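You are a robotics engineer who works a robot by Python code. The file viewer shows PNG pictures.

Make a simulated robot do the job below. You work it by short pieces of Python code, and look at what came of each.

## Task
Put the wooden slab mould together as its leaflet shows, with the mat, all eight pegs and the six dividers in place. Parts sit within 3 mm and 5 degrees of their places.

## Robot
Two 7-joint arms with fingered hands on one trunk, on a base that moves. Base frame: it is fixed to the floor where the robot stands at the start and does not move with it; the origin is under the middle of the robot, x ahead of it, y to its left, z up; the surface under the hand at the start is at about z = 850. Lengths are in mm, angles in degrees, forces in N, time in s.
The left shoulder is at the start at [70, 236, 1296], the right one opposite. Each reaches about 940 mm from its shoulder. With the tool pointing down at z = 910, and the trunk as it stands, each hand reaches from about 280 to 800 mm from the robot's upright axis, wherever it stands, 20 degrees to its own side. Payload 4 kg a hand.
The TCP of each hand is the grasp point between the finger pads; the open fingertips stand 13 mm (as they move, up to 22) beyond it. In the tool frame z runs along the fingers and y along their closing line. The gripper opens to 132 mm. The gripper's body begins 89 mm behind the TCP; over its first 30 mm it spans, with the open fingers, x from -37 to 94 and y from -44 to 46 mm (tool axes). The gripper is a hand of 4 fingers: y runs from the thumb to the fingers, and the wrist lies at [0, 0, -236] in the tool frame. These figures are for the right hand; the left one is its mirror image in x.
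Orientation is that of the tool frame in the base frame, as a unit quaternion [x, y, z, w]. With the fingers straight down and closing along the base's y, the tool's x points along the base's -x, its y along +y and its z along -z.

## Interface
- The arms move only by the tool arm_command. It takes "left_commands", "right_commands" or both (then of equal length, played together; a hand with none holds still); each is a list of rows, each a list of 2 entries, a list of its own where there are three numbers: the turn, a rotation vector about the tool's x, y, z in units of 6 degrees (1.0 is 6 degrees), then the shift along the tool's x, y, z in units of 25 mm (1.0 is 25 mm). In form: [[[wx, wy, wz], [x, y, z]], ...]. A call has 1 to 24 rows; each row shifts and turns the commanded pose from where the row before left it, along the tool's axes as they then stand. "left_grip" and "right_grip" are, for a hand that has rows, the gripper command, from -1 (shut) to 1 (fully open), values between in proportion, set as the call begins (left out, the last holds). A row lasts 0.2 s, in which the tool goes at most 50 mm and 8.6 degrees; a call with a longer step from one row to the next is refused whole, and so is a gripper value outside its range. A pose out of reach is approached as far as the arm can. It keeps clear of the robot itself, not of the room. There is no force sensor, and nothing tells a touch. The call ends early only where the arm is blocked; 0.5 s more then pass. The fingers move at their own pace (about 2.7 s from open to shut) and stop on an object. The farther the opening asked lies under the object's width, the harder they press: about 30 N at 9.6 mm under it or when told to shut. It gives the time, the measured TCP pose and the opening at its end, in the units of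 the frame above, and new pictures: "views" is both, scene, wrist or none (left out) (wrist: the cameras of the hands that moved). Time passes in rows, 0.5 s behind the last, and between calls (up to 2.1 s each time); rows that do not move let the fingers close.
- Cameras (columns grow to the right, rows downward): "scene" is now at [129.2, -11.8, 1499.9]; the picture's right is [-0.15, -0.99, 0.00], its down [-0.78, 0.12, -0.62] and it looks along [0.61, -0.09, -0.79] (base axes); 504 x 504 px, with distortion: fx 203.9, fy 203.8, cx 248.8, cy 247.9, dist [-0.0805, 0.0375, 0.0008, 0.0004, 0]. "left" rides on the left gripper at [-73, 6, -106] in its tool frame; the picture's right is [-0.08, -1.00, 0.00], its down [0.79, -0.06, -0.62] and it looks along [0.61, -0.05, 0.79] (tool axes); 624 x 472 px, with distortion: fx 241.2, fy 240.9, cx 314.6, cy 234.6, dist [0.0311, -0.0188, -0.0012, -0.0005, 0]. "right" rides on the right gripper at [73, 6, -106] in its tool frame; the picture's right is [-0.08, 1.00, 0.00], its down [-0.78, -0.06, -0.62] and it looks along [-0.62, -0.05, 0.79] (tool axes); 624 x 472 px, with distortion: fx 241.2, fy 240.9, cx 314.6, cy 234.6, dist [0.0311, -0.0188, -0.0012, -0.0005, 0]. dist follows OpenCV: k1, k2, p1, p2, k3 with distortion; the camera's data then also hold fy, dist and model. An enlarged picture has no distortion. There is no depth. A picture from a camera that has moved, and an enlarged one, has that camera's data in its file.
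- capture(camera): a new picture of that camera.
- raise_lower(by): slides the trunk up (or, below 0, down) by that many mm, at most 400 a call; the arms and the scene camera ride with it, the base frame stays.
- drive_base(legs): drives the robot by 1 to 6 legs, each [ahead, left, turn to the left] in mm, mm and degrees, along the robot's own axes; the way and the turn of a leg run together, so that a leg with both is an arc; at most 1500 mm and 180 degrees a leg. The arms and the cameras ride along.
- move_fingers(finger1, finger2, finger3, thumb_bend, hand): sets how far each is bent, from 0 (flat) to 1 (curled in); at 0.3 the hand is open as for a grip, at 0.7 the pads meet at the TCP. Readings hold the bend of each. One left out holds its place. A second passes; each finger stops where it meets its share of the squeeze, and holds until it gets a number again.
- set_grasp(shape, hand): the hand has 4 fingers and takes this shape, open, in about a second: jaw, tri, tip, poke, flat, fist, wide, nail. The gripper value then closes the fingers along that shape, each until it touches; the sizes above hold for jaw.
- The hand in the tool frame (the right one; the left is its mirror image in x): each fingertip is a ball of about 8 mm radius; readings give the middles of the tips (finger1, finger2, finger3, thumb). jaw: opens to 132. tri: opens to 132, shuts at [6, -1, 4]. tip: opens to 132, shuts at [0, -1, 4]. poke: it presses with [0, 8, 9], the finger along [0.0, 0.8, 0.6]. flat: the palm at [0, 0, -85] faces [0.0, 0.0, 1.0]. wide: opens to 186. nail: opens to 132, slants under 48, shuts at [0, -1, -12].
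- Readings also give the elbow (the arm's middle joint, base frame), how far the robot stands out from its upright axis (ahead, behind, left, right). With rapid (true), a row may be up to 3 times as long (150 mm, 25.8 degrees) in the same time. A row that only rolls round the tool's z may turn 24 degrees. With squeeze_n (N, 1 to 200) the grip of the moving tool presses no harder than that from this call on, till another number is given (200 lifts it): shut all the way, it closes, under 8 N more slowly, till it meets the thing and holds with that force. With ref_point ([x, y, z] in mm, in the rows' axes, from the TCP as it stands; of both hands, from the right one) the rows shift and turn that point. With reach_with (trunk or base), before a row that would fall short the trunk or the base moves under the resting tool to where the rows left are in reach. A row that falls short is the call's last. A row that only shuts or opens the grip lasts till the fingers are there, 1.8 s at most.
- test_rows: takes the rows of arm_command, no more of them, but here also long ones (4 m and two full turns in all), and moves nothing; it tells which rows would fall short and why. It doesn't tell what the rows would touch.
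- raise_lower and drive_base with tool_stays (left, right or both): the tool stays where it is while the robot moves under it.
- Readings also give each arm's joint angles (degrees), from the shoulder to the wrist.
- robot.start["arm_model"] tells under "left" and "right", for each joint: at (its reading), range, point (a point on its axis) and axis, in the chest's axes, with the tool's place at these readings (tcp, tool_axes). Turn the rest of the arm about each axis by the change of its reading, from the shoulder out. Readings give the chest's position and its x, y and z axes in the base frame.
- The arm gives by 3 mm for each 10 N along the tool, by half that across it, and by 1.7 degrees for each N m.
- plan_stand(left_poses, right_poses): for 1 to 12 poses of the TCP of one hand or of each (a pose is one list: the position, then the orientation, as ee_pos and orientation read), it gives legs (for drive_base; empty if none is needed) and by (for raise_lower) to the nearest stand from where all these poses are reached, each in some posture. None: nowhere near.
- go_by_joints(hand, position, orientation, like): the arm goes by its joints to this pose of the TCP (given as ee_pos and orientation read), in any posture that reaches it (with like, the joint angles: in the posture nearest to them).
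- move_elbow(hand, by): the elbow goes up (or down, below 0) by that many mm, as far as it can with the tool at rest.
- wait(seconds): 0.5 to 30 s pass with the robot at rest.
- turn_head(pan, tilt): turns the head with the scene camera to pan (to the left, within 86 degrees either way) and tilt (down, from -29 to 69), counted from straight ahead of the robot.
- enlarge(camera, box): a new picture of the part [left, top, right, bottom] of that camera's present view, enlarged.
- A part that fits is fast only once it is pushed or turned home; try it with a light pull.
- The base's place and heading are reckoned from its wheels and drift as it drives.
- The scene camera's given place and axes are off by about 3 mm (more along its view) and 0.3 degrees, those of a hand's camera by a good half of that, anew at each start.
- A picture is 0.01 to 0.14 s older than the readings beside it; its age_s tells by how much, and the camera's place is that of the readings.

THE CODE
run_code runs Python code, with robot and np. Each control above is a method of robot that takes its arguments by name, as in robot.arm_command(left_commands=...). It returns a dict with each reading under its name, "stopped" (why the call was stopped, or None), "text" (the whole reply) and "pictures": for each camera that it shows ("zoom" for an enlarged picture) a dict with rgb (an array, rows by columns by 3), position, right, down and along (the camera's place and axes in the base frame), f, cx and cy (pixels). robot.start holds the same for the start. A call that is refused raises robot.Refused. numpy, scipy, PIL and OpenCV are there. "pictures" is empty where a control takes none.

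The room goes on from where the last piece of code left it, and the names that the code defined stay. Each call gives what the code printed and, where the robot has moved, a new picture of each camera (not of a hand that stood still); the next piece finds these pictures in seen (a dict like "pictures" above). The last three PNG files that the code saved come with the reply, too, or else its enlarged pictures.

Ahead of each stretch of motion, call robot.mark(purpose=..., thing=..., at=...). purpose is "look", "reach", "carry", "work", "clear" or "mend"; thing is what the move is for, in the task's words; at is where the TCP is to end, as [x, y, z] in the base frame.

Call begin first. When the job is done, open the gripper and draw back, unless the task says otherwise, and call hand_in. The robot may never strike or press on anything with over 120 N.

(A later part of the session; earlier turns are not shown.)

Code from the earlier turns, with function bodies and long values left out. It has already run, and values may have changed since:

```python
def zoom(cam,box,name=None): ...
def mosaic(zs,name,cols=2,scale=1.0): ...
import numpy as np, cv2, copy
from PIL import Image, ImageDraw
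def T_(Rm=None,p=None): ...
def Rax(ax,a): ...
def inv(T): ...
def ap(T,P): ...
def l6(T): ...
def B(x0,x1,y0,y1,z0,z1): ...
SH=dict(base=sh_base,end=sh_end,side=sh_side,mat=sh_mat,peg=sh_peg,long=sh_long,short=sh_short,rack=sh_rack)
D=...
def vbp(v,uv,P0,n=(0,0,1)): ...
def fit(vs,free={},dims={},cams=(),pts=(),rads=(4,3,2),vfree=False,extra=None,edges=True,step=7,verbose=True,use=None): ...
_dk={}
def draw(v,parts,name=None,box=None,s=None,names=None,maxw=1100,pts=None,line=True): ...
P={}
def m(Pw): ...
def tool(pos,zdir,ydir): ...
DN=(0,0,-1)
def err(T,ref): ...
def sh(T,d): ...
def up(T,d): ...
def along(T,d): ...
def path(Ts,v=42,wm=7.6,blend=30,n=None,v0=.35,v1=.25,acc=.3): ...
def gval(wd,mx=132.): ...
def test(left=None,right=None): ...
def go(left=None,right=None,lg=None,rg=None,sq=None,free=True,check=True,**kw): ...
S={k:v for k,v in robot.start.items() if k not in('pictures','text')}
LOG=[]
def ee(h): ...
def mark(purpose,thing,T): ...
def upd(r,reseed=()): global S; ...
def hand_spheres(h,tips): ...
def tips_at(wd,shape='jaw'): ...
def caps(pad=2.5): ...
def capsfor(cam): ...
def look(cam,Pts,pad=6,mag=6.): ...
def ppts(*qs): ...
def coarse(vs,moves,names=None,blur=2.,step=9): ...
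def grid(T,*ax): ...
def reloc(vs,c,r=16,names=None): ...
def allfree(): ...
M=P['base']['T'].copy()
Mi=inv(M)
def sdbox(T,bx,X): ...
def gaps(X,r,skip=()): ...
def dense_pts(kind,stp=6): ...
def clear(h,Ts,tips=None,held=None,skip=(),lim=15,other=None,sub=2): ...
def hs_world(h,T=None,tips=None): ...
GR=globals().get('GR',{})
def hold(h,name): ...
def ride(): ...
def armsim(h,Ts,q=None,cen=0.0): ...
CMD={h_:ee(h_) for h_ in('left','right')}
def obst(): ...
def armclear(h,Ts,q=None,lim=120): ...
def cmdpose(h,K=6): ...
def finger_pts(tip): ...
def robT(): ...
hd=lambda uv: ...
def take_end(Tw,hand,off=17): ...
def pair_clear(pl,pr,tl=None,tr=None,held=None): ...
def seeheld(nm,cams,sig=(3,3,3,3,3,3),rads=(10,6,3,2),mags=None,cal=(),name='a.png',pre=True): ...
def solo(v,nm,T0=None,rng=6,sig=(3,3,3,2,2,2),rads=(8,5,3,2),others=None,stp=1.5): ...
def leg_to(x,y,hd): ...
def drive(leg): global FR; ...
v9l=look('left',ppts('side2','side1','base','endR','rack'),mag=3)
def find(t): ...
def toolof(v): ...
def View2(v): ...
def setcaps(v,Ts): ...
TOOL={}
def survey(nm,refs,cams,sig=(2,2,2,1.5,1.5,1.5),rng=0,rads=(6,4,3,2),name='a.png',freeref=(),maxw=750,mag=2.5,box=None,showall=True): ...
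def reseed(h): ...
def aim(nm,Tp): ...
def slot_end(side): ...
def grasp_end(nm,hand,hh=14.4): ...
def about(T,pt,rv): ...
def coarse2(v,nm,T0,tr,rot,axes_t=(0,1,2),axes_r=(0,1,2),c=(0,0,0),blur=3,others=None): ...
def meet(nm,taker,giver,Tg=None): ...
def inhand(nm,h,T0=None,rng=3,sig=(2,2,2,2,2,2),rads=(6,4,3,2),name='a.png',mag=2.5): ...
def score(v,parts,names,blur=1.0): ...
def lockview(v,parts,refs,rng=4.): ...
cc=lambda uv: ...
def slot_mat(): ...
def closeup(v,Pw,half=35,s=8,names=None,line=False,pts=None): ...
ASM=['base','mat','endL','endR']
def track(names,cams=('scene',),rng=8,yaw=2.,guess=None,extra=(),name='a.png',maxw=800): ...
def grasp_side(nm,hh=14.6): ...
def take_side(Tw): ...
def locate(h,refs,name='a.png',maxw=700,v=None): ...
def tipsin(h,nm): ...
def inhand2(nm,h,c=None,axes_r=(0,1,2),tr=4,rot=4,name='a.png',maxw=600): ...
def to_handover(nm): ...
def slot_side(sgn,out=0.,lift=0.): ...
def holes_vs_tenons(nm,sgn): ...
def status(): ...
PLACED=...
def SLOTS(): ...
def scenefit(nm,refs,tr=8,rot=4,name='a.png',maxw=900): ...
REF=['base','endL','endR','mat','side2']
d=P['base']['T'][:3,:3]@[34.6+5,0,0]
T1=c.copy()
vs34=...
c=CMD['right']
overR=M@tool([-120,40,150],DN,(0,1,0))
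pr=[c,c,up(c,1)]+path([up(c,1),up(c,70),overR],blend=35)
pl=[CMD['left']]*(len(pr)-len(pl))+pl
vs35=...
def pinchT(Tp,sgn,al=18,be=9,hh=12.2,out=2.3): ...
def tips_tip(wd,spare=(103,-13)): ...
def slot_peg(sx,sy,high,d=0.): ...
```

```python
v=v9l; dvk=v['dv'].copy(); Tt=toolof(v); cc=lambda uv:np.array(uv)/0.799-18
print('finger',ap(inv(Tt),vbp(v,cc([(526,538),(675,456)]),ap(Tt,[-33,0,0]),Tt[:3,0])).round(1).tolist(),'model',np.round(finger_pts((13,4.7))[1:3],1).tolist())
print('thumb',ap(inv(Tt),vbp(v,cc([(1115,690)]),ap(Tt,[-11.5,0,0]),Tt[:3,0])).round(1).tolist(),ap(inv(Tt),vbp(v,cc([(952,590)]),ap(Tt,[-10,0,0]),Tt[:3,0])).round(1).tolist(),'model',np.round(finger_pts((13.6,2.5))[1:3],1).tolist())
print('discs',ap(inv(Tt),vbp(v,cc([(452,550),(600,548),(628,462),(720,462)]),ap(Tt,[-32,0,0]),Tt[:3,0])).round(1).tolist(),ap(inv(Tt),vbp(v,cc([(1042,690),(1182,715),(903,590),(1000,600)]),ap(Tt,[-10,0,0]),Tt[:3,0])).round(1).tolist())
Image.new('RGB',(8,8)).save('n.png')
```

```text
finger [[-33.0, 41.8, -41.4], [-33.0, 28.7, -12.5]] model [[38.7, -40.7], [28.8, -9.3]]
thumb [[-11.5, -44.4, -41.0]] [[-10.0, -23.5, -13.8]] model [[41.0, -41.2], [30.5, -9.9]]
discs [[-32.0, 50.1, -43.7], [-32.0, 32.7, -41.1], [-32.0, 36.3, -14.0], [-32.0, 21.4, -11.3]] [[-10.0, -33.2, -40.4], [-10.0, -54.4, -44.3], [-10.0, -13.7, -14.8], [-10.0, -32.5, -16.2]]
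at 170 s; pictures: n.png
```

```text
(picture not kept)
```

```python
lib11=r'''
FT={0:np.array([[0,34,-40,17,-11],[13,41.8,-41.4,28.7,-12.5],[30,52.5,-43.5,44,-12],[48,58.9,-45.3,57.9,-12],[74,56.8,-48.5,68.2,-16.2],[92.6,67,-55,83,-27.2],[104,73.5,-59.5,92,-33]]),
    1:np.array([[0,36,-39,12,-13],[13.6,44.4,-41,23.5,-13.8],[30,55.5,-43.5,38,-13],[50,63.5,-45.7,54,-12.4],[74,61,-44.5,73,-14.5],[94.7,67.8,-50,89.5,-26],[104,72,-54,96,-33]])}
def hand_spheres(h,tips):
    out=[];sx=1 if h=='right' else -1
    for i,t in enumerate(tips):
        th=int(i==3);s=-1 if th else 1;y=s*t[1];F=FT[th];q=[np.interp(y,F[:,0],F[:,k]) for k in (1,2,3,4)]
        J=[np.array([30,-93.]),np.array(q[:2]),np.array(q[2:]),np.array([y,t[2]])];r=(12,11,9.6,8.1) if th else (11,10,9,8.1)
        for k,n in ((0,6),(1,5),(2,5)):
            for u in np.linspace(0,1,n): p=J[k]+(J[k+1]-J[k])*u;out.append([t[0],s*p[0],p[1],r[k]+(r[k+1]-r[k])*u])
    for x in (-17,17):
        for y in (-24,0,24): out+=[[x,y,-108,23],[x*.9,y*.8,-130,25]]
    out+=[[0,0,z,40] for z in (-150,-175,-200,-236)]+[[0,0,-250,50]]
    out+=[[sx*80,6,-117,17],[sx*60,4,-122,12],[-sx*45,0,-128,17]]
    return np.array(out,float)
def mingap(h,Ts,tips,skip=()):
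    s=hand_spheres(h,tips);g={}
    for T in Ts:
        for k,v in gaps(ap(T,s[:,:3]),s[:,3],skip).items(): g[k]=min(g.get(k,1e9),v)
    k=min(g,key=g.get);return round(g[k],1),k
'''
open('lib11.py','w').write(lib11); exec(lib11)
for k,hh_,sg in ((0,'right',-1),(6,'right',-1),(5,'left',1),(7,'left',1)):
    for al in (18,22,26,30):
        print(k,hh_,al,[(be,mingap(hh_,[up(G,u) for u in (0,10,20) for G in [pinchT(P['peg%d'%k]['T'],sg,al,be)]],tips_tip(25),('peg%d'%k,'rack'))) for be in (3,6,9)])
Image.new('RGB',(8,8)).save('n.png')
```

```text
0 right 18 [(3, (np.float64(5.4), 'side1')), (6, (np.float64(3.7), 'endR')), (9, (np.float64(0.4), 'endR'))]
0 right 22 [(3, (np.float64(6.0), 'endR')), (6, (np.float64(3.0), 'endR')), (9, (np.float64(-0.5), 'endR'))]
0 right 26 [(3, (np.float64(5.5), 'endR')), (6, (np.float64(2.4), 'endR')), (9, (np.float64(-0.9), 'endR'))]
0 right 30 [(3, (np.float64(5.3), 'endR')), (6, (np.float64(2.3), 'endR')), (9, (np.float64(-0.4), 'endR'))]
6 right 18 [(3, (np.float64(6.6), 'side2')), (6, (np.float64(4.0), 'endR')), (9, (np.float64(0.6), 'endR'))]
6 right 22 [(3, (np.float64(3.5), 'side2')), (6, (np.float64(1.9), 'side2')), (9, (np.float64(-0.3), 'endR'))]
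6 right 26 [(3, (np.float64(-0.0), 'side2')), (6, (np.float64(-1.9), 'side2')), (9, (np.float64(-3.3), 'side2'))]
6 right 30 [(3, (np.float64(-3.5), 'side2')), (6, (np.float64(-5.6), 'side2')), (9, (np.float64(-7.3), 'side2'))]
5 left 18 [(3, (np.float64(-3.0), 'side2')), (6, (np.float64(-3.5), 'side2')), (9, (np.float64(-3.8), 'side2'))]
5 left 22 [(3, (np.float64(-1.6), 'side2')), (6, (np.float64(-2.0), 'side2')), (9, (np.float64(-2.3), 'side2'))]
5 left 26 [(3, (np.float64(-0.1), 'side2')), (6, (np.float64(-0.5), 'side2')), (9, (np.float64(-1.2), 'endR'))]
5 left 30 [(3, (np.float64(1.3), 'side2')), (6, (np.float64(1.0), 'side2')), (9, (np.float64(-2.1), 'endR'))]
7 left 18 [(3, (np.float64(28.4), 'peg6')), (6, (np.float64(28.4), 'peg6')), (9, (np.float64(28.3), 'peg6'))]
7 left 22 [(3, (np.float64(28.3), 'peg6')), (6, (np.float64(28.3), 'peg6')), (9, (np.float64(28.3), 'peg6'))]
7 left 26 [(3, (np.float64(28.3), 'peg6')), (6, (np.float64(28.3), 'peg6')), (9, (np.float64(28.2), 'peg6'))]
7 left 30 [(3, (np.float64(28.2), 'peg6')), (6, (np.float64(28.2), 'peg6')), (9, (np.float64(28.2), 'peg6'))]
at 170 s; pictures: n.png
```

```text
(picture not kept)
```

```python
def pinchT(Tp,sgn,al=18,be=9,hh=12.2,out=2.3,fy=1):
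    R0=tool([0,0,0],DN,(0,fy,0))[:3,:3]
    return Tp@T_(Rax('x',fy*be)@Rax('y',sgn*al)@R0,[sgn*out,0,hh])@T_(None,[0,1,-3.8])
for fy in (-1,1):
  for sg in (-1,1):
    hh_='left' if fy*sg>0 else 'right'
    print('fy',fy,'side',sg,hh_)
    for k in range(8):
        o=[]
        for al,be in ((14,-3),(14,3),(14,8),(20,8),(14,11)):
            G=pinchT(P['peg%d'%k]['T'],sg,al,be,fy=fy); g,nm=mingap(hh_,[up(G,u) for u in (0,10,20)],tips_tip(25),('peg%d'%k,'rack')); o.append('%d/%d: %.1f %s'%(al,be,g,nm))
        print('  ',k,' | '.join(o))
Image.new('RGB',(8,8)).save('n.png')
```

```text
fy -1 side -1 left
   0 14/-3: -15.7 side1 | 14/3: -12.9 side1 | 14/8: -11.5 side1 | 20/8: -9.8 side1 | 14/11: -6.3 side1
   1 14/-3: -12.1 side1 | 14/3: -12.1 side1 | 14/8: -12.1 side1 | 20/8: -11.1 side1 | 14/11: -12.1 side1
   2 14/-3: -1.7 endR | 14/3: -0.1 endR | 14/8: 1.6 endR | 20/8: -0.5 endR | 14/11: 3.2 endR
   3 14/-3: -1.8 endR | 14/3: -0.2 endR | 14/8: 1.6 endR | 20/8: -0.5 endR | 14/11: 3.1 endR
   4 14/-3: -1.8 endR | 14/3: -0.2 endR | 14/8: 1.5 endR | 20/8: -0.6 endR | 14/11: 3.1 endR
   5 14/-3: -10.0 side2 | 14/3: -9.8 side2 | 14/8: -7.2 side2 | 20/8: -5.9 side2 | 14/11: -5.3 side2
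   6 14/-3: -10.9 side2 | 14/3: -8.3 side2 | 14/8: -6.9 side2 | 20/8: -9.7 side2 | 14/11: -5.5 side2
   7 14/-3: 9.0 endR | 14/3: 12.0 endR | 14/8: 14.9 endR | 20/8: 11.5 endR | 14/11: 16.8 endR
fy -1 side 1 right
   0 14/-3: -14.3 side1 | 14/3: -11.4 side1 | 14/8: -8.4 side1 | 20/8: -8.6 side1 | 14/11: -6.5 side1
   1 14/-3: -5.4 side1 | 14/3: -5.4 side1 | 14/8: -5.4 side1 | 20/8: -3.0 side1 | 14/11: -4.9 side1
   2 14/-3: -1.8 endR | 14/3: -0.2 endR | 14/8: 1.5 endR | 20/8: -0.6 endR | 14/11: 3.1 endR
   3 14/-3: -1.9 endR | 14/3: -0.3 endR | 14/8: 1.5 endR | 20/8: -0.7 endR | 14/11: 3.0 endR
   4 14/-3: -16.2 side2 | 14/3: -14.1 side2 | 14/8: -11.7 side2 | 20/8: -13.7 side2 | 14/11: -10.3 side2
   5 14/-3: -7.9 side2 | 14/3: -6.1 side2 | 14/8: -3.6 side2 | 20/8: -5.3 side2 | 14/11: -2.4 side2
   6 14/-3: 10.0 side2 | 14/3: 10.0 side2 | 14/8: 10.0 side2 | 20/8: 12.4 side2 | 14/11: 10.1 side2
   7 14/-3: 28.4 peg6 | 14/3: 28.4 peg6 | 14/8: 28.4 peg6 | 20/8: 28.3 peg6 | 14/11: 28.4 peg6
fy 1 side -1 right
   0 14/-3: 4.4 side1 | 14/3: 3.8 side1 | 14/8: 2.2 endR | 20/8: 1.1 endR | 14/11: -1.2 endR
   1 14/-3: -3.7 side1 | 14/3: -5.2 side1 | 14/8: -5.8 side1 | 20/8: -10.4 side1 | 14/11: -7.0 endR
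   2 14/-3: 5.2 endR | 14/3: -1.2 endR | 14/8: -5.0 endR | 20/8: -4.8 endR | 14/11: -6.9 endR
   3 14/-3: 5.2 endR | 14/3: -1.1 endR | 14/8: -4.9 endR | 20/8: -4.8 endR | 14/11: -6.8 endR
   4 14/-3: 5.3 endR | 14/3: -1.0 endR | 14/8: -4.9 endR | 20/8: -4.7 endR | 14/11: -6.8 endR
   5 14/-3: -9.0 side2 | 14/3: -10.4 side2 | 14/8: -10.4 side2 | 20/8: -7.8 side2 | 14/11: -10.4 side2
   6 14/-3: 11.0 side2 | 14/3: 7.1 endR | 14/8: 2.4 endR | 20/8: 1.3 endR | 14/11: -1.0 endR
   7 14/-3: 23.5 peg6 | 14/3: 23.7 peg6 | 14/8: 23.8 peg6 | 20/8: 19.4 endR | 14/11: 22.9 endR
fy 1 side 1 left
   0 14/-3: -10.3 side1 | 14/3: -15.0 side1 | 14/8: -17.1 side1 | 20/8: -15.2 side1 | 14/11: -17.1 side1
   1 14/-3: 5.1 endR | 14/3: -1.2 endR | 14/8: -5.0 endR | 20/8: -4.8 endR | 14/11: -6.9 endR
   2 14/-3: 5.2 endR | 14/3: -1.1 endR | 14/8: -5.0 endR | 20/8: -4.8 endR | 14/11: -6.9 endR
   3 14/-3: 5.3 endR | 14/3: -1.0 endR | 14/8: -4.9 endR | 20/8: -4.7 endR | 14/11: -6.8 endR
   4 14/-3: 5.3 endR | 14/3: -1.0 endR | 14/8: -4.8 endR | 20/8: -4.6 endR | 14/11: -6.7 endR
   5 14/-3: -4.1 side2 | 14/3: -4.3 side2 | 14/8: -5.3 side2 | 20/8: -3.0 side2 | 14/11: -5.6 side2
   6 14/-3: 19.8 endR | 14/3: 15.8 endR | 14/8: 12.9 endR | 20/8: 16.1 endR | 14/11: 11.7 endR
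   7 14/-3: 28.4 peg6 | 14/3: 28.4 peg6 | 14/8: 28.4 peg6 | 20/8: 28.3 peg6 | 14/11: 28.4 peg6
at 170 s; pictures: n.png
```

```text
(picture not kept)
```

```python
Gp=pinchT(P['peg0']['T'],-1,16,7.5)
pp=path([CMD['right'],sh(Gp,(-10,3,70)),up(Gp,20)],v=30,wm=6,n=11); clear('right',pp,tips_tip(60),lim=20); clear('right',pp[-3:]+[Gp],tips_tip(26),lim=10); armclear('right',pp); clear('right',pp,other=hs_world('left'),lim=100)
mark('reach','peg',Gp)
go(right=pp,rg=gval(26),free=False); print(S['right_fingertips'],S['right_bend'])
locate('right',['rack','peg0','peg1','peg2','side1','endR'],maxw=800); tipsin('right','peg0')
```

```text
right gaps: hand-side1 -0.3@10, hand-endR 5.3@10 of 10
right gaps: hand-endR 2.2@3, hand-rack 2.9@3, hand-side1 4.1@3, hand-peg0 4.3@3 of 3
right arm gaps: [] end q [ 103.  -23. -106.  100.  -69.   -9.  124.] miss 0.1
right gaps: hand-endR -10.4@10, hand-side1 -0.3@10, hand-mat 22.4@10, hand-base 24.4@10, hand-table 41.2@10, hand-rack 49.9@10, hand-peg0 54.5@10, hand-peg1 63.4@10, hand-peg2 87.7@10 of 10
right M-pos [-139.4  199.8   35.5] w 25.8 q [102, -23, -105, 100, -71, -10, 124] elbow [-114.  -85.  438.] | off (M axes) [-0.75  2.79 -1.94  0.02 -0.1  -0.07]
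[[23.3, 103.5, -11.8], [-0.2, 19.7, 4.9], [-22.5, 101.9, -12.2], [0.1, -22.5, 4.2]] [0.01, 0.63, 0.02, 0.62]
edges 574 median |r| 0.49 px
dv [-1.92 -0.34  0.15 -0.06 -0.03 -0.12] tool - cmd [-0.15  0.62 -1.29 -0.2  -0.18 -0.03]
a.png box -17 0 scale 0.908
tips in peg0 [[-29.2, 103.2, 52.6], [-1.9, 21.3, 32.5], [14.7, 99.9, 65.4], [-2.4, -20.7, 27.8]]
at 173 s; pictures: scene, right, a.png
```

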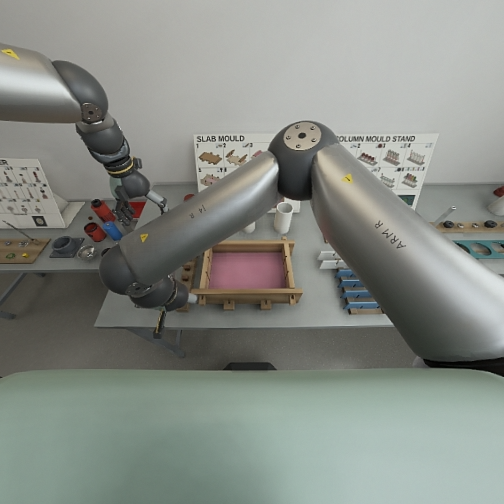

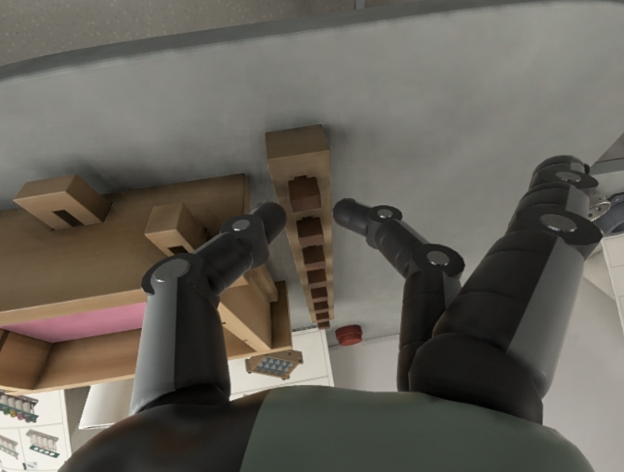

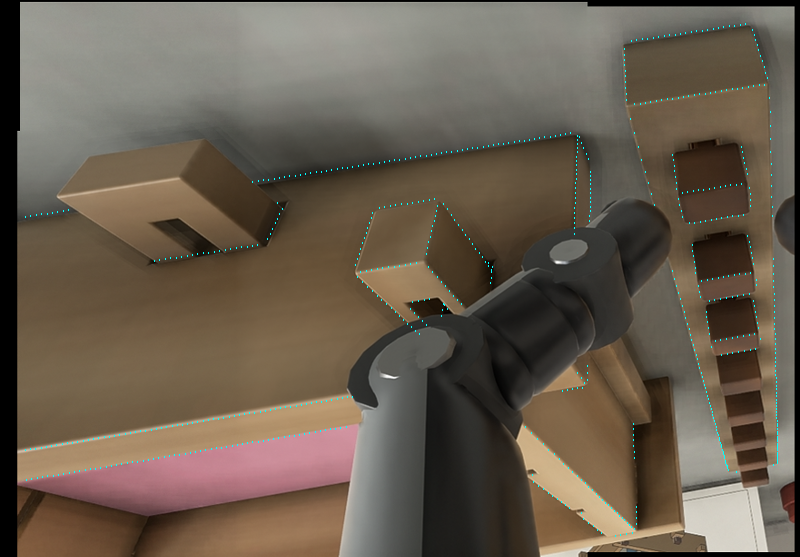

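```python
reseed('right'); Gp=pinchT(P['peg0']['T'],-1,16,7.0,hh=12.8)
go(right=path([CMD['right'],Gp],v=7,v0=.6,v1=.4),free=False)
locate('right',['rack','peg0','peg1','peg2','side1','endR'],maxw=700); tipsin('right','peg0')
```

```text
right M-pos [-138.3  199.    17.5] w 25.8 q [98, -23, -107, 98, -71, -13, 122] elbow [-112.  -78.  422.] | off (M axes) [ 0.32  1.93 -0.54  0.29 -0.12 -0.1 ]
edges 571 median |r| 0.65 px
dv [-1.25  1.49 -1.05 -0.01 -0.06 -0.12] tool - cmd [ 1.15  0.64  0.9   0.09 -0.08 -0.14]
a.png box -16 -7 scale 0.787
tips in peg0 [[-27.6, 103.4, 35.1], [-0.6, 21.3, 15.3], [16.3, 100.0, 47.8], [-1.2, -20.6, 10.6]]
at 174 s; pictures: scene, right, a.png
```

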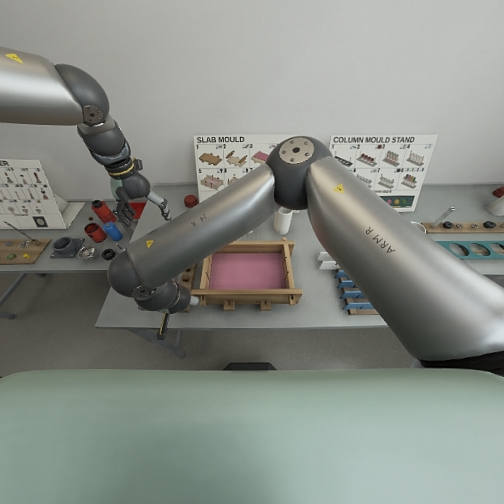

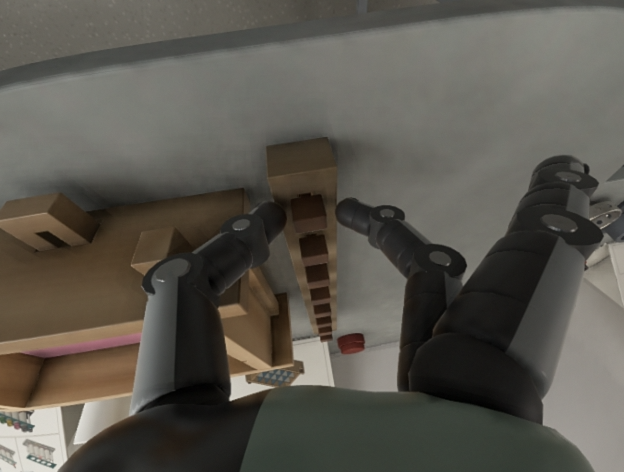

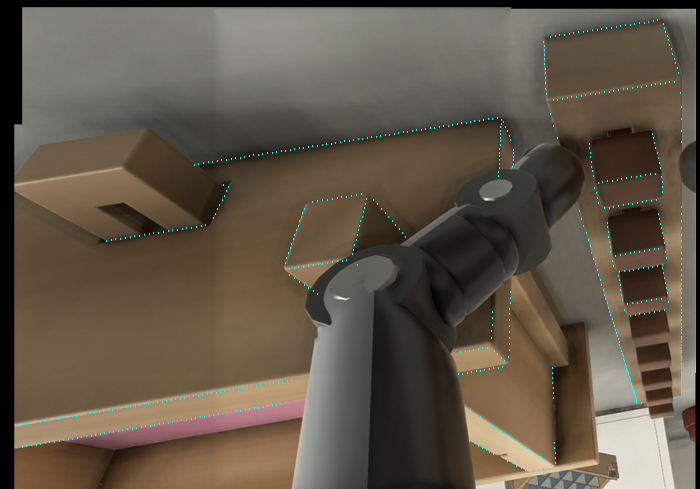

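```python
c=sh(CMD['right'],(-1.6,0,-0.5)); go(right=[c],free=False)
go(right=[c]*4,rg=-1.0,sq=12,free=False); print(S['right_fingertips'])
assert 12<S['right_gripper_width']<21
Tt=sh(TOOL['right'],(-1.5,0,-0.5)); GR['peg0']=('right',inv(Tt)@P['peg0']['T'])
mark('carry','peg',slot_peg(-1,-1,0))
go(right=path([c,up(c,42)],v=10,v0=.4,v1=.7),free=False); ride(); print(S['right_fingertips'])
vp=look('right',ppts('peg0'),pad=14,mag=6); View2(vp); setcaps(vp,{}); P['peg0']['T']=toolof(vp)@GR['peg0'][1]
draw(vp,{'p':P['peg0']},'a.png',box=[0,0,vp['ok'].shape[1],vp['ok'].shape[0]],s=1.3);
```

```text
right M-pos [-140.2  198.7   16.1] w 25.8 q [98, -24, -107, 98, -71, -13, 123] elbow [-109.  -80.  418.] | off (M axes) [ 0.05  1.58 -1.44  0.29 -0.12 -0.1 ]
right M-pos [-140.   197.7   17.5] w 13.8 q [98, -24, -107, 98, -71, -13, 123] elbow [-111.  -76.  423.] | off (M axes) [ 0.23  0.6  -0.04  0.06 -0.03 -0.13]
[[23.2, 89.4, -0.6], [0.2, 12.7, 3.8], [-22.5, 86.2, -0.5], [0.1, -16.7, 3.8]]
right M-pos [-139.7  198.3   59. ] w 13.3 q [103, -22, -102, 101, -74, -9, 124] elbow [-113.  -83.  451.] | off (M axes) [ 0.52  1.18 -0.54  0.18 -0.13 -0.12]
[[22.7, 79.8, 2.6], [0.0, 15.3, 4.8], [-23.0, 79.3, 3.5], [0.1, -16.7, 3.8]]
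a.png box 0 0 scale 1.300
at 178 s; pictures: scene, right, a.png
```

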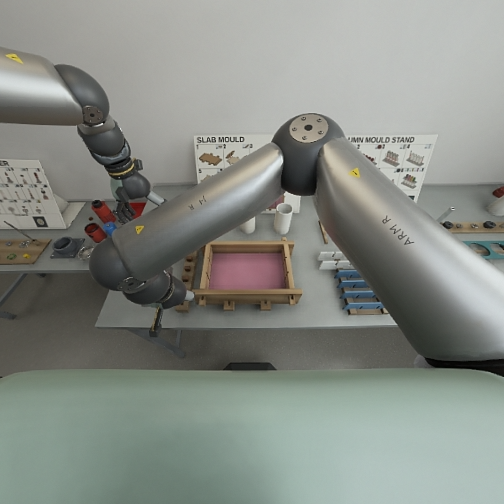

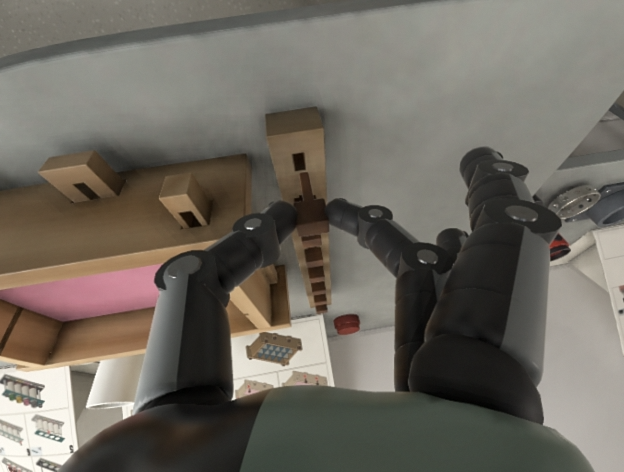

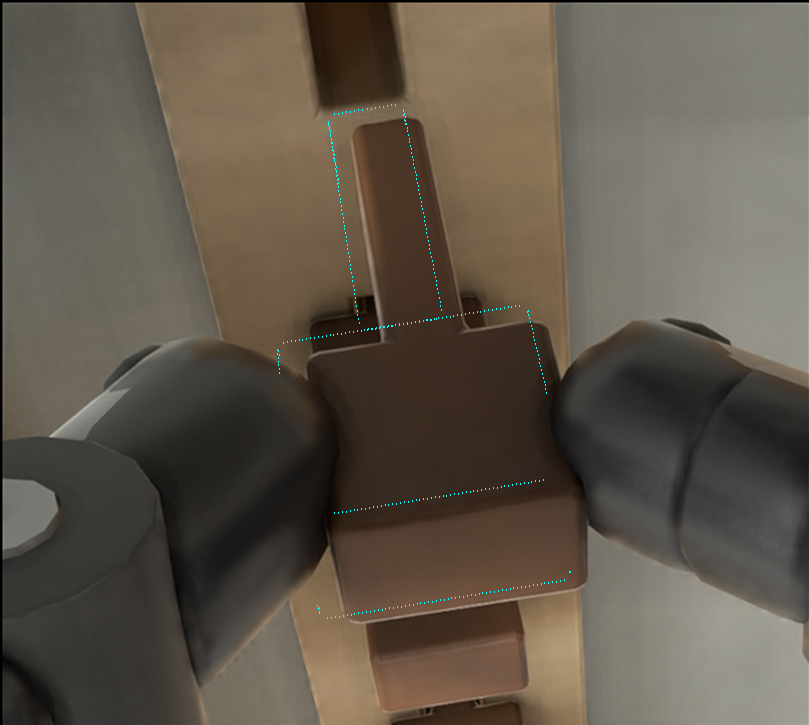

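```python
import glob
s=open('lib2.py').read()
import inspect
r=robot.capture(camera='scene');Image.fromarray(np.asarray(r['pictures']['scene']['rgb']).astype('uint8')).resize((1008,1008),Image.LANCZOS).save('s.png')
r=robot.capture(camera='right');Image.fromarray(np.asarray(r['pictures']['right']['rgb']).astype('uint8')).resize((1248,944),Image.LANCZOS).save('r.png')
```

```text
at 178 s; pictures: s.png, r.png
```

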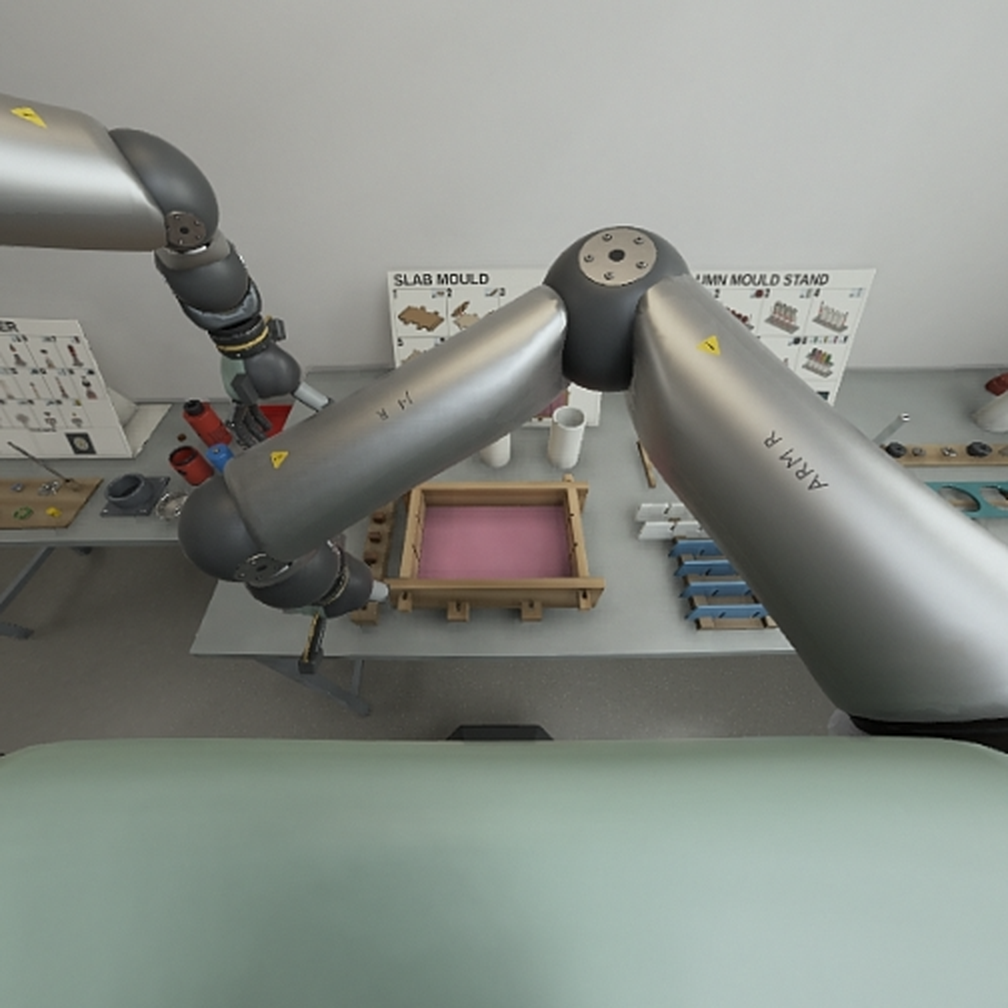

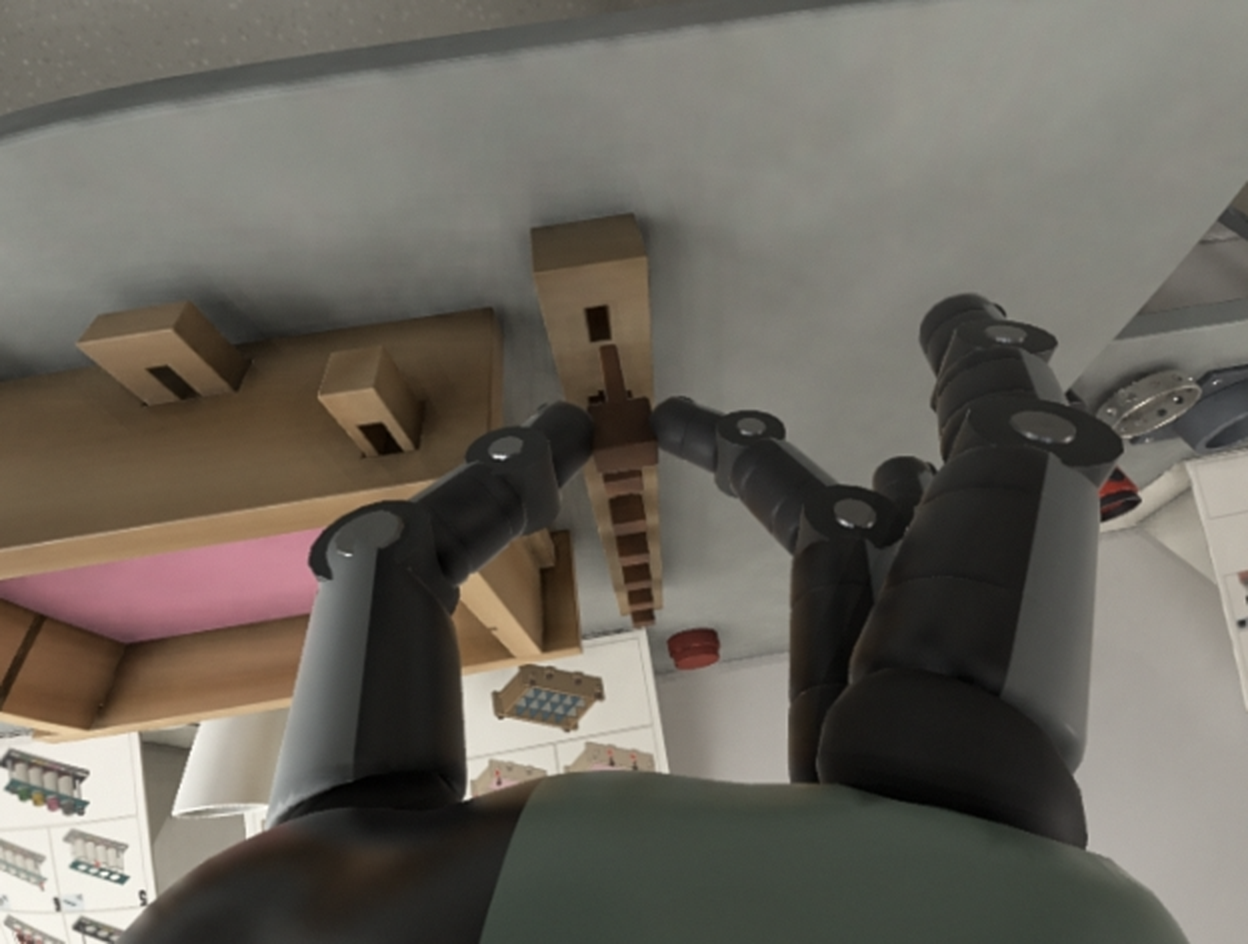

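```python
ride()
vp=look('right',ppts('peg0'),pad=22,mag=6); View2(vp); setcaps(vp,{})
a=draw(vp,P,names=['peg0'],line=False,maxw=700,box=[0,0,vp['ok'].shape[1],vp['ok'].shape[0]]); b=draw(vp,P,names=['peg0'],maxw=700,box=[0,0,vp['ok'].shape[1],vp['ok'].shape[0]]); mosaic([a,b],'a.png')
print(vp['ok'].shape, l6(GR['peg0'][1]))
r=robot.capture(camera='left');Image.fromarray(np.asarray(r['pictures']['left']['rgb']).astype('uint8')).resize((1248,944),Image.LANCZOS).save('l.png')
print(S.keys())
r=robot.test_rows(right_commands=[[[0,0,0],[0,0,0]]]);print(r['text'])
```

```text
(653, 624) [   1.06   -3.26   17.04   -1.62 -163.62  -10.12]
dict_keys(['stopped', 't', 'left_ee_pos', 'left_orientation', 'left_gripper_width', 'left_shape', 'left_bend', 'left_fingertips', 'left_joint angles', 'left_elbow', 'right_ee_pos', 'right_orientation', 'right_gripper_width', 'right_shape', 'right_bend', 'right_fingertips', 'right_joint angles', 'right_elbow', 'trunk travel left (down, up)', 'robot x, y, heading', 'stands out', 'chest position', 'chest axes', 'head pan, tilt', 'arm_model', 'stopped (right hand)', 'stopped in leg 1', "right joints allow a turn about the tool's z of", "left joints allow a turn about the tool's z of"])
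every row is in reach
right fingertips at the last pose, as now bent (base frame): [[536.0, 216.0, 935.0], [546.0, 148.0, 931.0], [579.0, 205.0, 948.0], [540.0, 117.0, 928.0]]
at 178 s; pictures: scene, a.png, l.png
```

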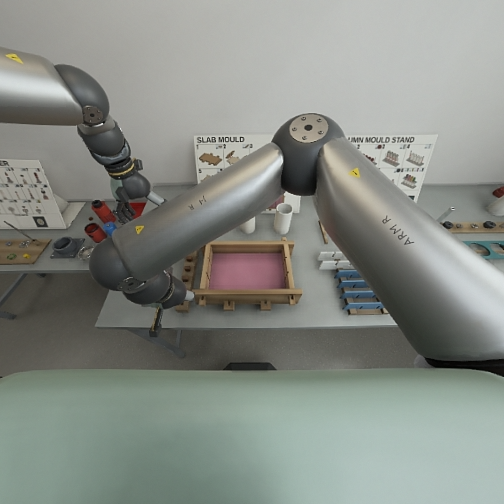

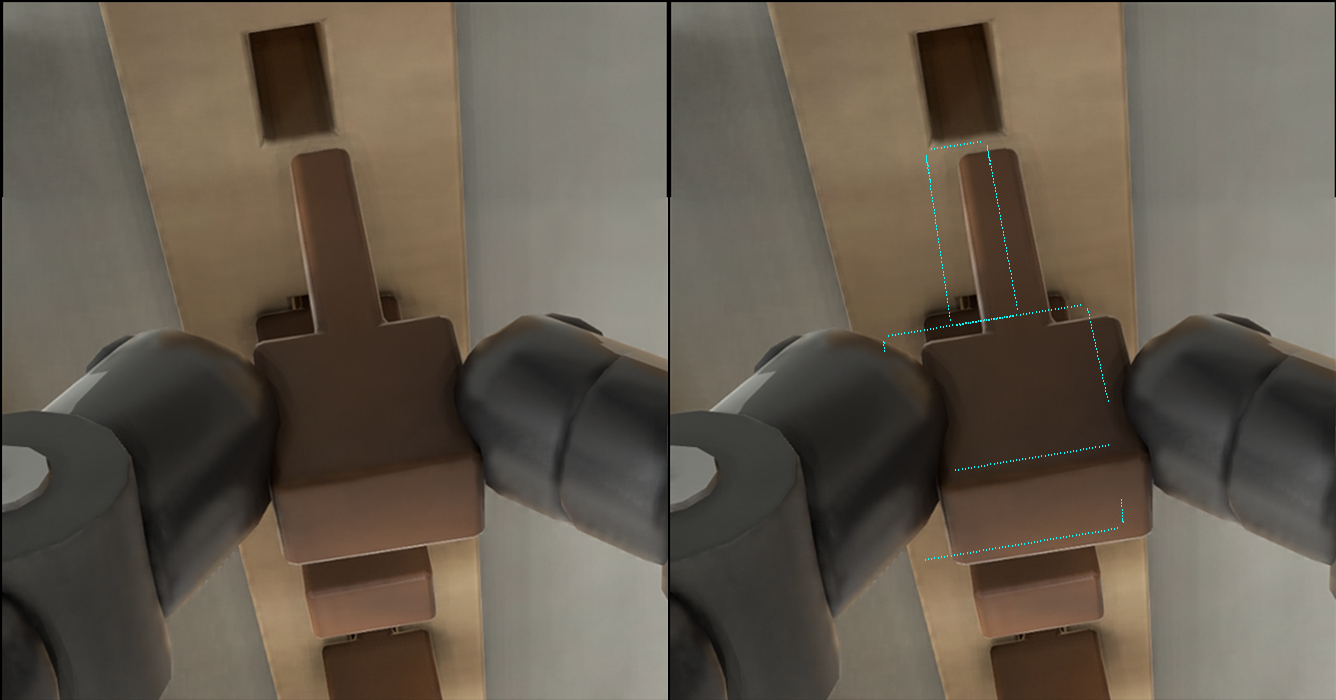

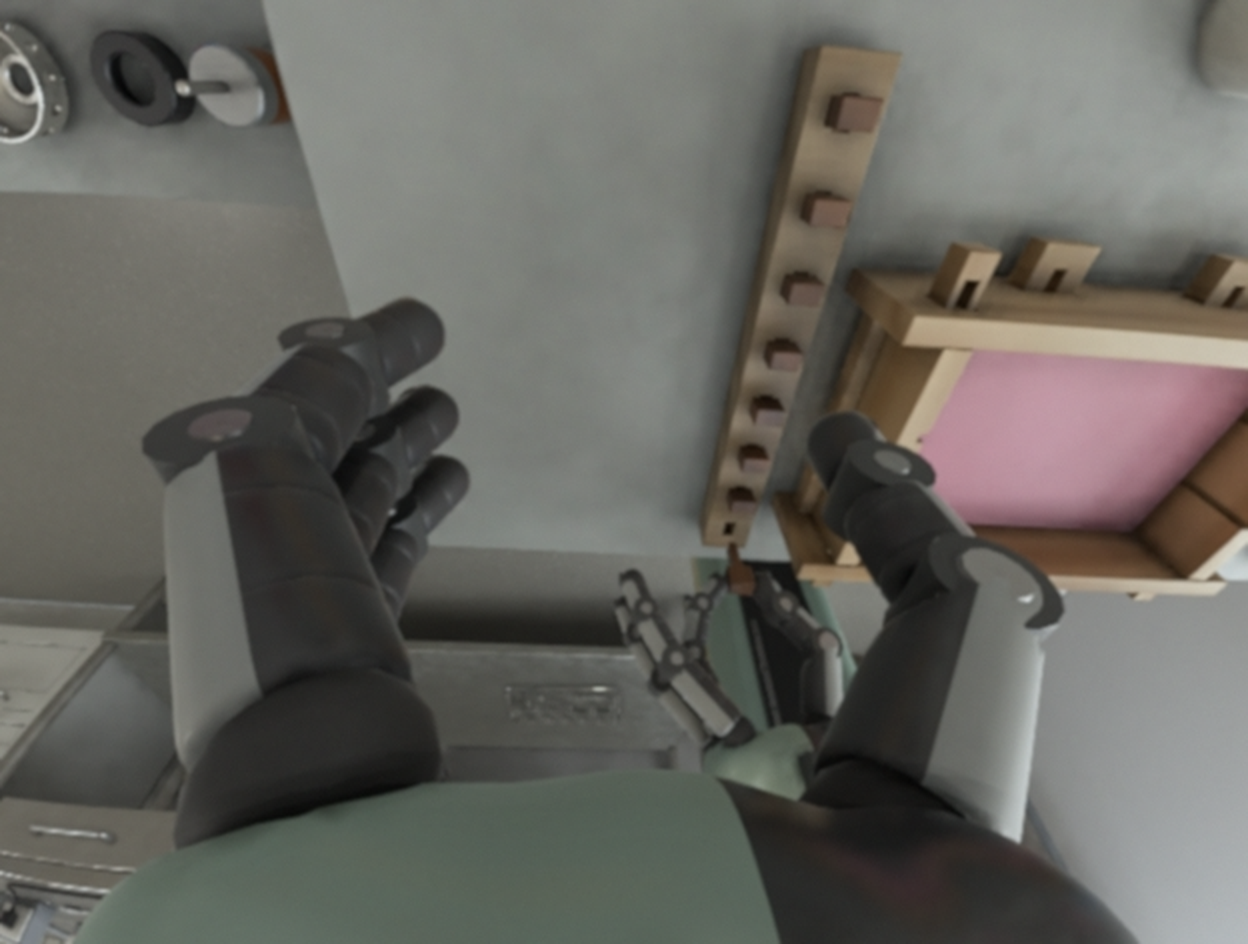

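```python
z1=zoom('left',[345,255,345+52,255+39+10]); z2=zoom('left',[385,25,385+104,25+79])
mosaic([z1,z2],'a.png')
print(sorted(glob.glob('*.png')))
```

```text
['a.png', 'b.png', 'c.png', 'l.png', 'l1.png', 'l2.png', 'l3.png', 'leaf.png', 'n.png', 'r.png', 's.png']
at 178 s; pictures: a.png
```

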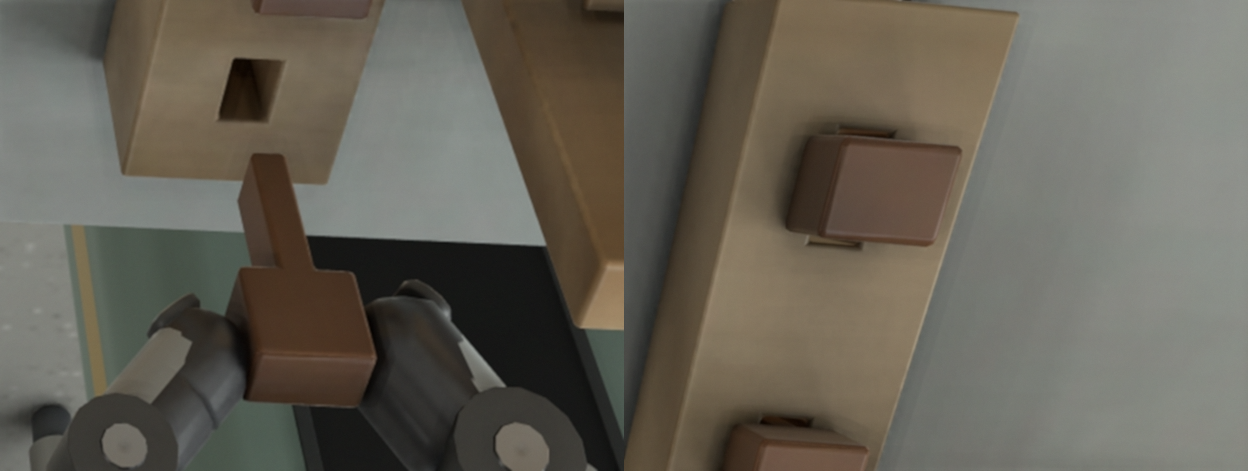

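```python
D['psy']=2.7
refs=['rack','peg1','peg2','endR','side1','base']
vr=look('right',ppts('peg0','peg1','peg3'),pad=40,mag=5); View2(vr); setcaps(vr,{})
vl=look('left',ppts('peg0','peg1','peg3'),pad=15,mag=6); View2(vl); setcaps(vl,{})
for v in (vr,vl): lockview(v,{**P,'peg0':dict(P['peg0'],skip=True)},refs); print(v['dv'].round(2))
P['peg0']['T']=toolof(vr)@GR['peg0'][1]
a=np.arange(-4,4.1,.8); P['peg0']['T']=coarse([(vr,P),(vl,P)],grid(P['peg0']['T'],a,a,a,0,0,0),['peg0'],blur=2,step=10)@P['peg0']['T']
for v in (vr,vl): setcaps(v,{'right':toolof(vr)})
fit([(vr,P),(vl,P)],[(P['peg0'],[2,2,2,3,3,3])],dims=dict(psl=3,psy=.5,psx=.3),rads=(8,5,3),vfree=True,use=refs+['peg0'])
mosaic([draw(v,P,names=['peg0'],maxw=700) for v in (vr,vl)],'a.png')
```

```text
[-1.74 -0.04  0.14 -0.15 -0.01 -0.08]
[ 0.82 -0.28  1.52 -0.17  0.16 -0.03]
edges 1382 median |r| 0.60 px
  peg0 moved [-0.06 -0.04  0.52 -0.49  2.26 -0.12] sd [0.08 0.05 0.07 0.1  0.22 0.25]
  psl 23.28(0.21) psy 2.79(0.02) psx 5.32(0.14)
at 178 s; pictures: a.png
```

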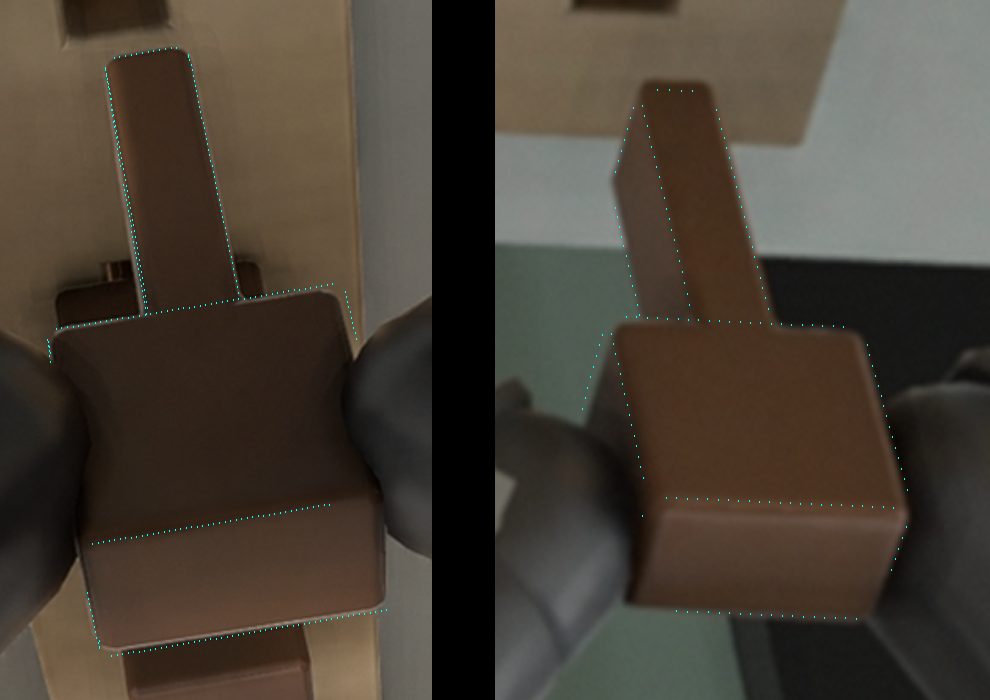

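```python
def sh_peg(d): return [B(-d['pX'],d['pX'],-d['pY'],d['pY'],0,d['pH']),B(-d['pX'],d['pX'],-d['psy'],d['psy'],-d['psl'],0)],[]
SH['peg']=sh_peg; _dk.pop('peg',None)
fit([(vr,P),(vl,P)],[(P['peg0'],[2,2,2,3,3,3])],dims=dict(psl=3,psy=.5,pX=.5,pY=.7,pH=1.),rads=(8,6,4,3),vfree=False,use=['peg0'],step=5)
mosaic([draw(v,P,names=['peg0'],maxw=700) for v in (vr,vl)],'a.png')
TOOL['right']=toolof(vr); GR['peg0']=('right',inv(TOOL['right'])@P['peg0']['T']); tipsin('right','peg0'); print(l6(Mi@P['peg0']['T']))
```

```text
edges 272 median |r| 0.36 px
  peg0 moved [-0.08 -0.17 -0.06  0.57 -1.29  0.07] sd [0.04 0.02 0.06 0.07 0.16 0.19]
  psl 23.50(0.11) psy 2.79(0.02) pX 5.42(0.04) pY 8.72(0.03) pH 16.67(0.07)
tips in peg0 [[-25.7, 80.0, 17.4], [-3.3, 15.4, 13.9], [18.3, 78.0, 29.7], [-3.7, -16.4, 10.9]]
[-135.54  197.95   43.6     0.22    0.82   -0.08]
at 178 s; pictures: a.png
```

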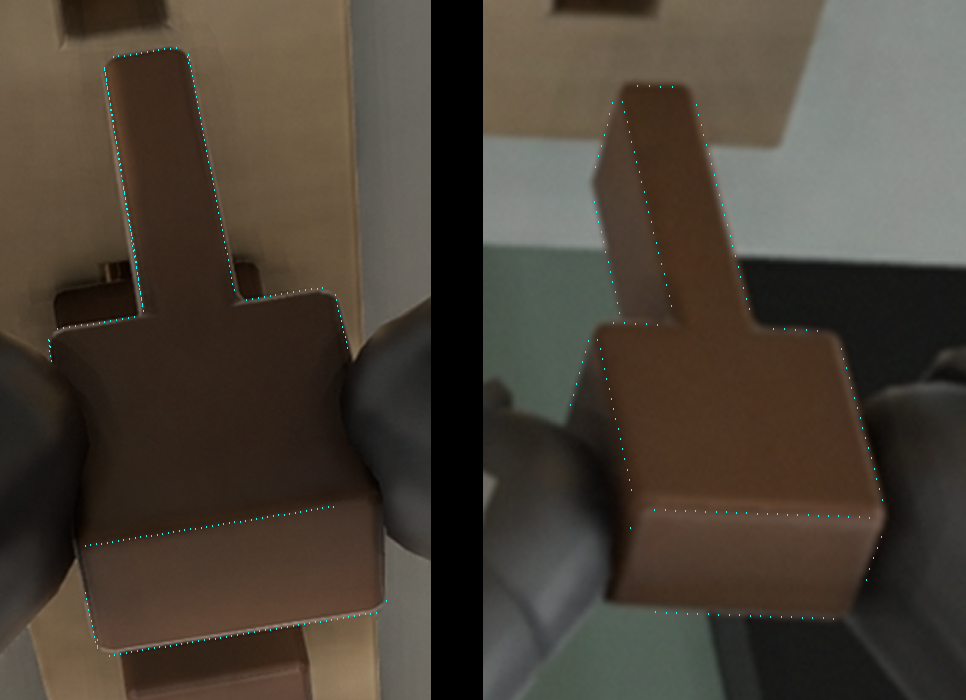

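```python
for L in LOG[-9:]: print(L['t'],L['right_shape'],L['right_gripper_width'],L['right_bend'],L['right_fingertips'])
print([ (L['right_bend'][0],L['right_fingertips'][0],L['right_shape']) for L in LOG if L['right_shape']=='wide'][:3])
print([ (L['left_bend'][0],L['left_fingertips'][0],L['left_shape']) for L in LOG if L['left_shape']=='wide'][:3])
```

```text
160.0 jaw 9.8 [0.68, 0.69, 0.69, 0.65] [[23.3, 10.4, 6.6], [-0.7, 10.5, 4.5], [-23.1, 10.9, 4.6], [-0.3, -15.7, 2.9]]
162.5 jaw 9.9 [0.69, 0.69, 0.69, 0.65] [[23.3, 10.4, 6.6], [-0.7, 10.5, 4.5], [-23.1, 10.9, 4.6], [-0.3, -15.7, 2.9]]
168.6 jaw 50.9 [0.55, 0.55, 0.55, 0.55] [[23.1, 32.6, 4.8], [0.2, 33.0, 4.9], [-22.8, 33.5, 4.7], [0.0, -35.3, 3.6]]
169.5 tip 131.6 [0.07, 0.31, 0.09, 0.31] [[23.9, 97.4, -8.0], [0.1, 73.1, 5.2], [-21.8, 95.9, -6.8], [0.4, -73.3, 5.3]]
172.6 tip 25.8 [0.01, 0.63, 0.02, 0.62] [[23.3, 103.5, -11.8], [-0.2, 19.7, 4.9], [-22.5, 101.9, -12.2], [0.1, -22.5, 4.2]]
173.8 tip 25.8 [0.01, 0.62, 0.01, 0.62] [[23.3, 103.5, -11.8], [-0.2, 19.7, 4.9], [-22.5, 101.9, -12.2], [0.1, -22.5, 4.2]]
174.3 tip 25.8 [0.01, 0.62, 0.01, 0.62] [[23.3, 103.5, -11.8], [-0.2, 19.7, 4.9], [-22.5, 101.9, -12.2], [0.1, -22.5, 4.2]]
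176.0 tip 13.8 [0.16, 0.67, 0.18, 0.65] [[23.2, 89.4, -0.6], [0.2, 12.7, 3.8], [-22.5, 86.2, -0.5], [0.1, -16.7, 3.8]]
177.7 tip 13.3 [0.25, 0.66, 0.25, 0.66] [[22.7, 79.8, 2.6], [0.0, 15.3, 4.8], [-23.0, 79.3, 3.5], [0.1, -16.7, 3.8]]
[(0.04, [22.6, 99.7, -10.5], 'wide'), (0.13, [22.4, 92.3, -7.2], 'wide'), (0.13, [22.4, 92.3, -7.2], 'wide')]
[]
at 178 s; pictures: none, as the robot has not moved
```

```python
mark('carry','low peg 1 (spare fingers out of the way)',CMD['right'])
r=upd(robot.move_fingers(finger1=0.,finger3=0.,hand='right'))
print(r['text'][:1500])
```

```text
t: 178.7
left_ee_pos: [755.8, 188.4, 1046.1]
left_orientation: [0.095, 0.995, -0.002, 0.002]
left_gripper_width: 93.0
left_shape: jaw
left_bend: [0.41, 0.41, 0.41, 0.42]
left_fingertips: [[-22.8, 55.2, 5.0], [0.2, 55.7, 4.9], [22.8, 55.0, 6.3], [-0.1, -57.9, 3.7]]
left_joint angles: [131.1, 39.7, -134.9, 100.0, -68.7, 26.9, -127.0]
left_elbow: [534.8, 374.8, 1428.8]
right_ee_pos: [542.6, 132.3, 933.8]
right_orientation: [0.1, 0.983, 0.05, 0.145]
right_gripper_width: 102.8
right_shape: fingers
right_bend: [0.06, 0.66, 0.05, 0.66]
right_fingertips: [[23.0, 97.7, -9.2], [0.0, 15.3, 4.8], [-22.4, 97.6, -8.9], [0.1, -16.7, 3.8]]
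right_joint angles: [103.1, -22.4, -102.3, 100.6, -73.6, -8.8, 124.0]
right_elbow: [514.5, -145.3, 1326.6]
trunk travel left (down, up): [-739.0, 201.0]
robot x, y, heading: [162.3, -3.2, -10.6]
stands out: [647.0, 288.0, 528.0, 308.0]
chest position: [166.3, -1.9, 1262.1]
chest axes: [[0.9824, -0.1867, -0.0034], [0.1867, 0.9824, -0.002], [0.0037, 0.0013, 1.0]]
head pan, tilt: [0.0, 54.1]
at 179 s; pictures: scene, right
```

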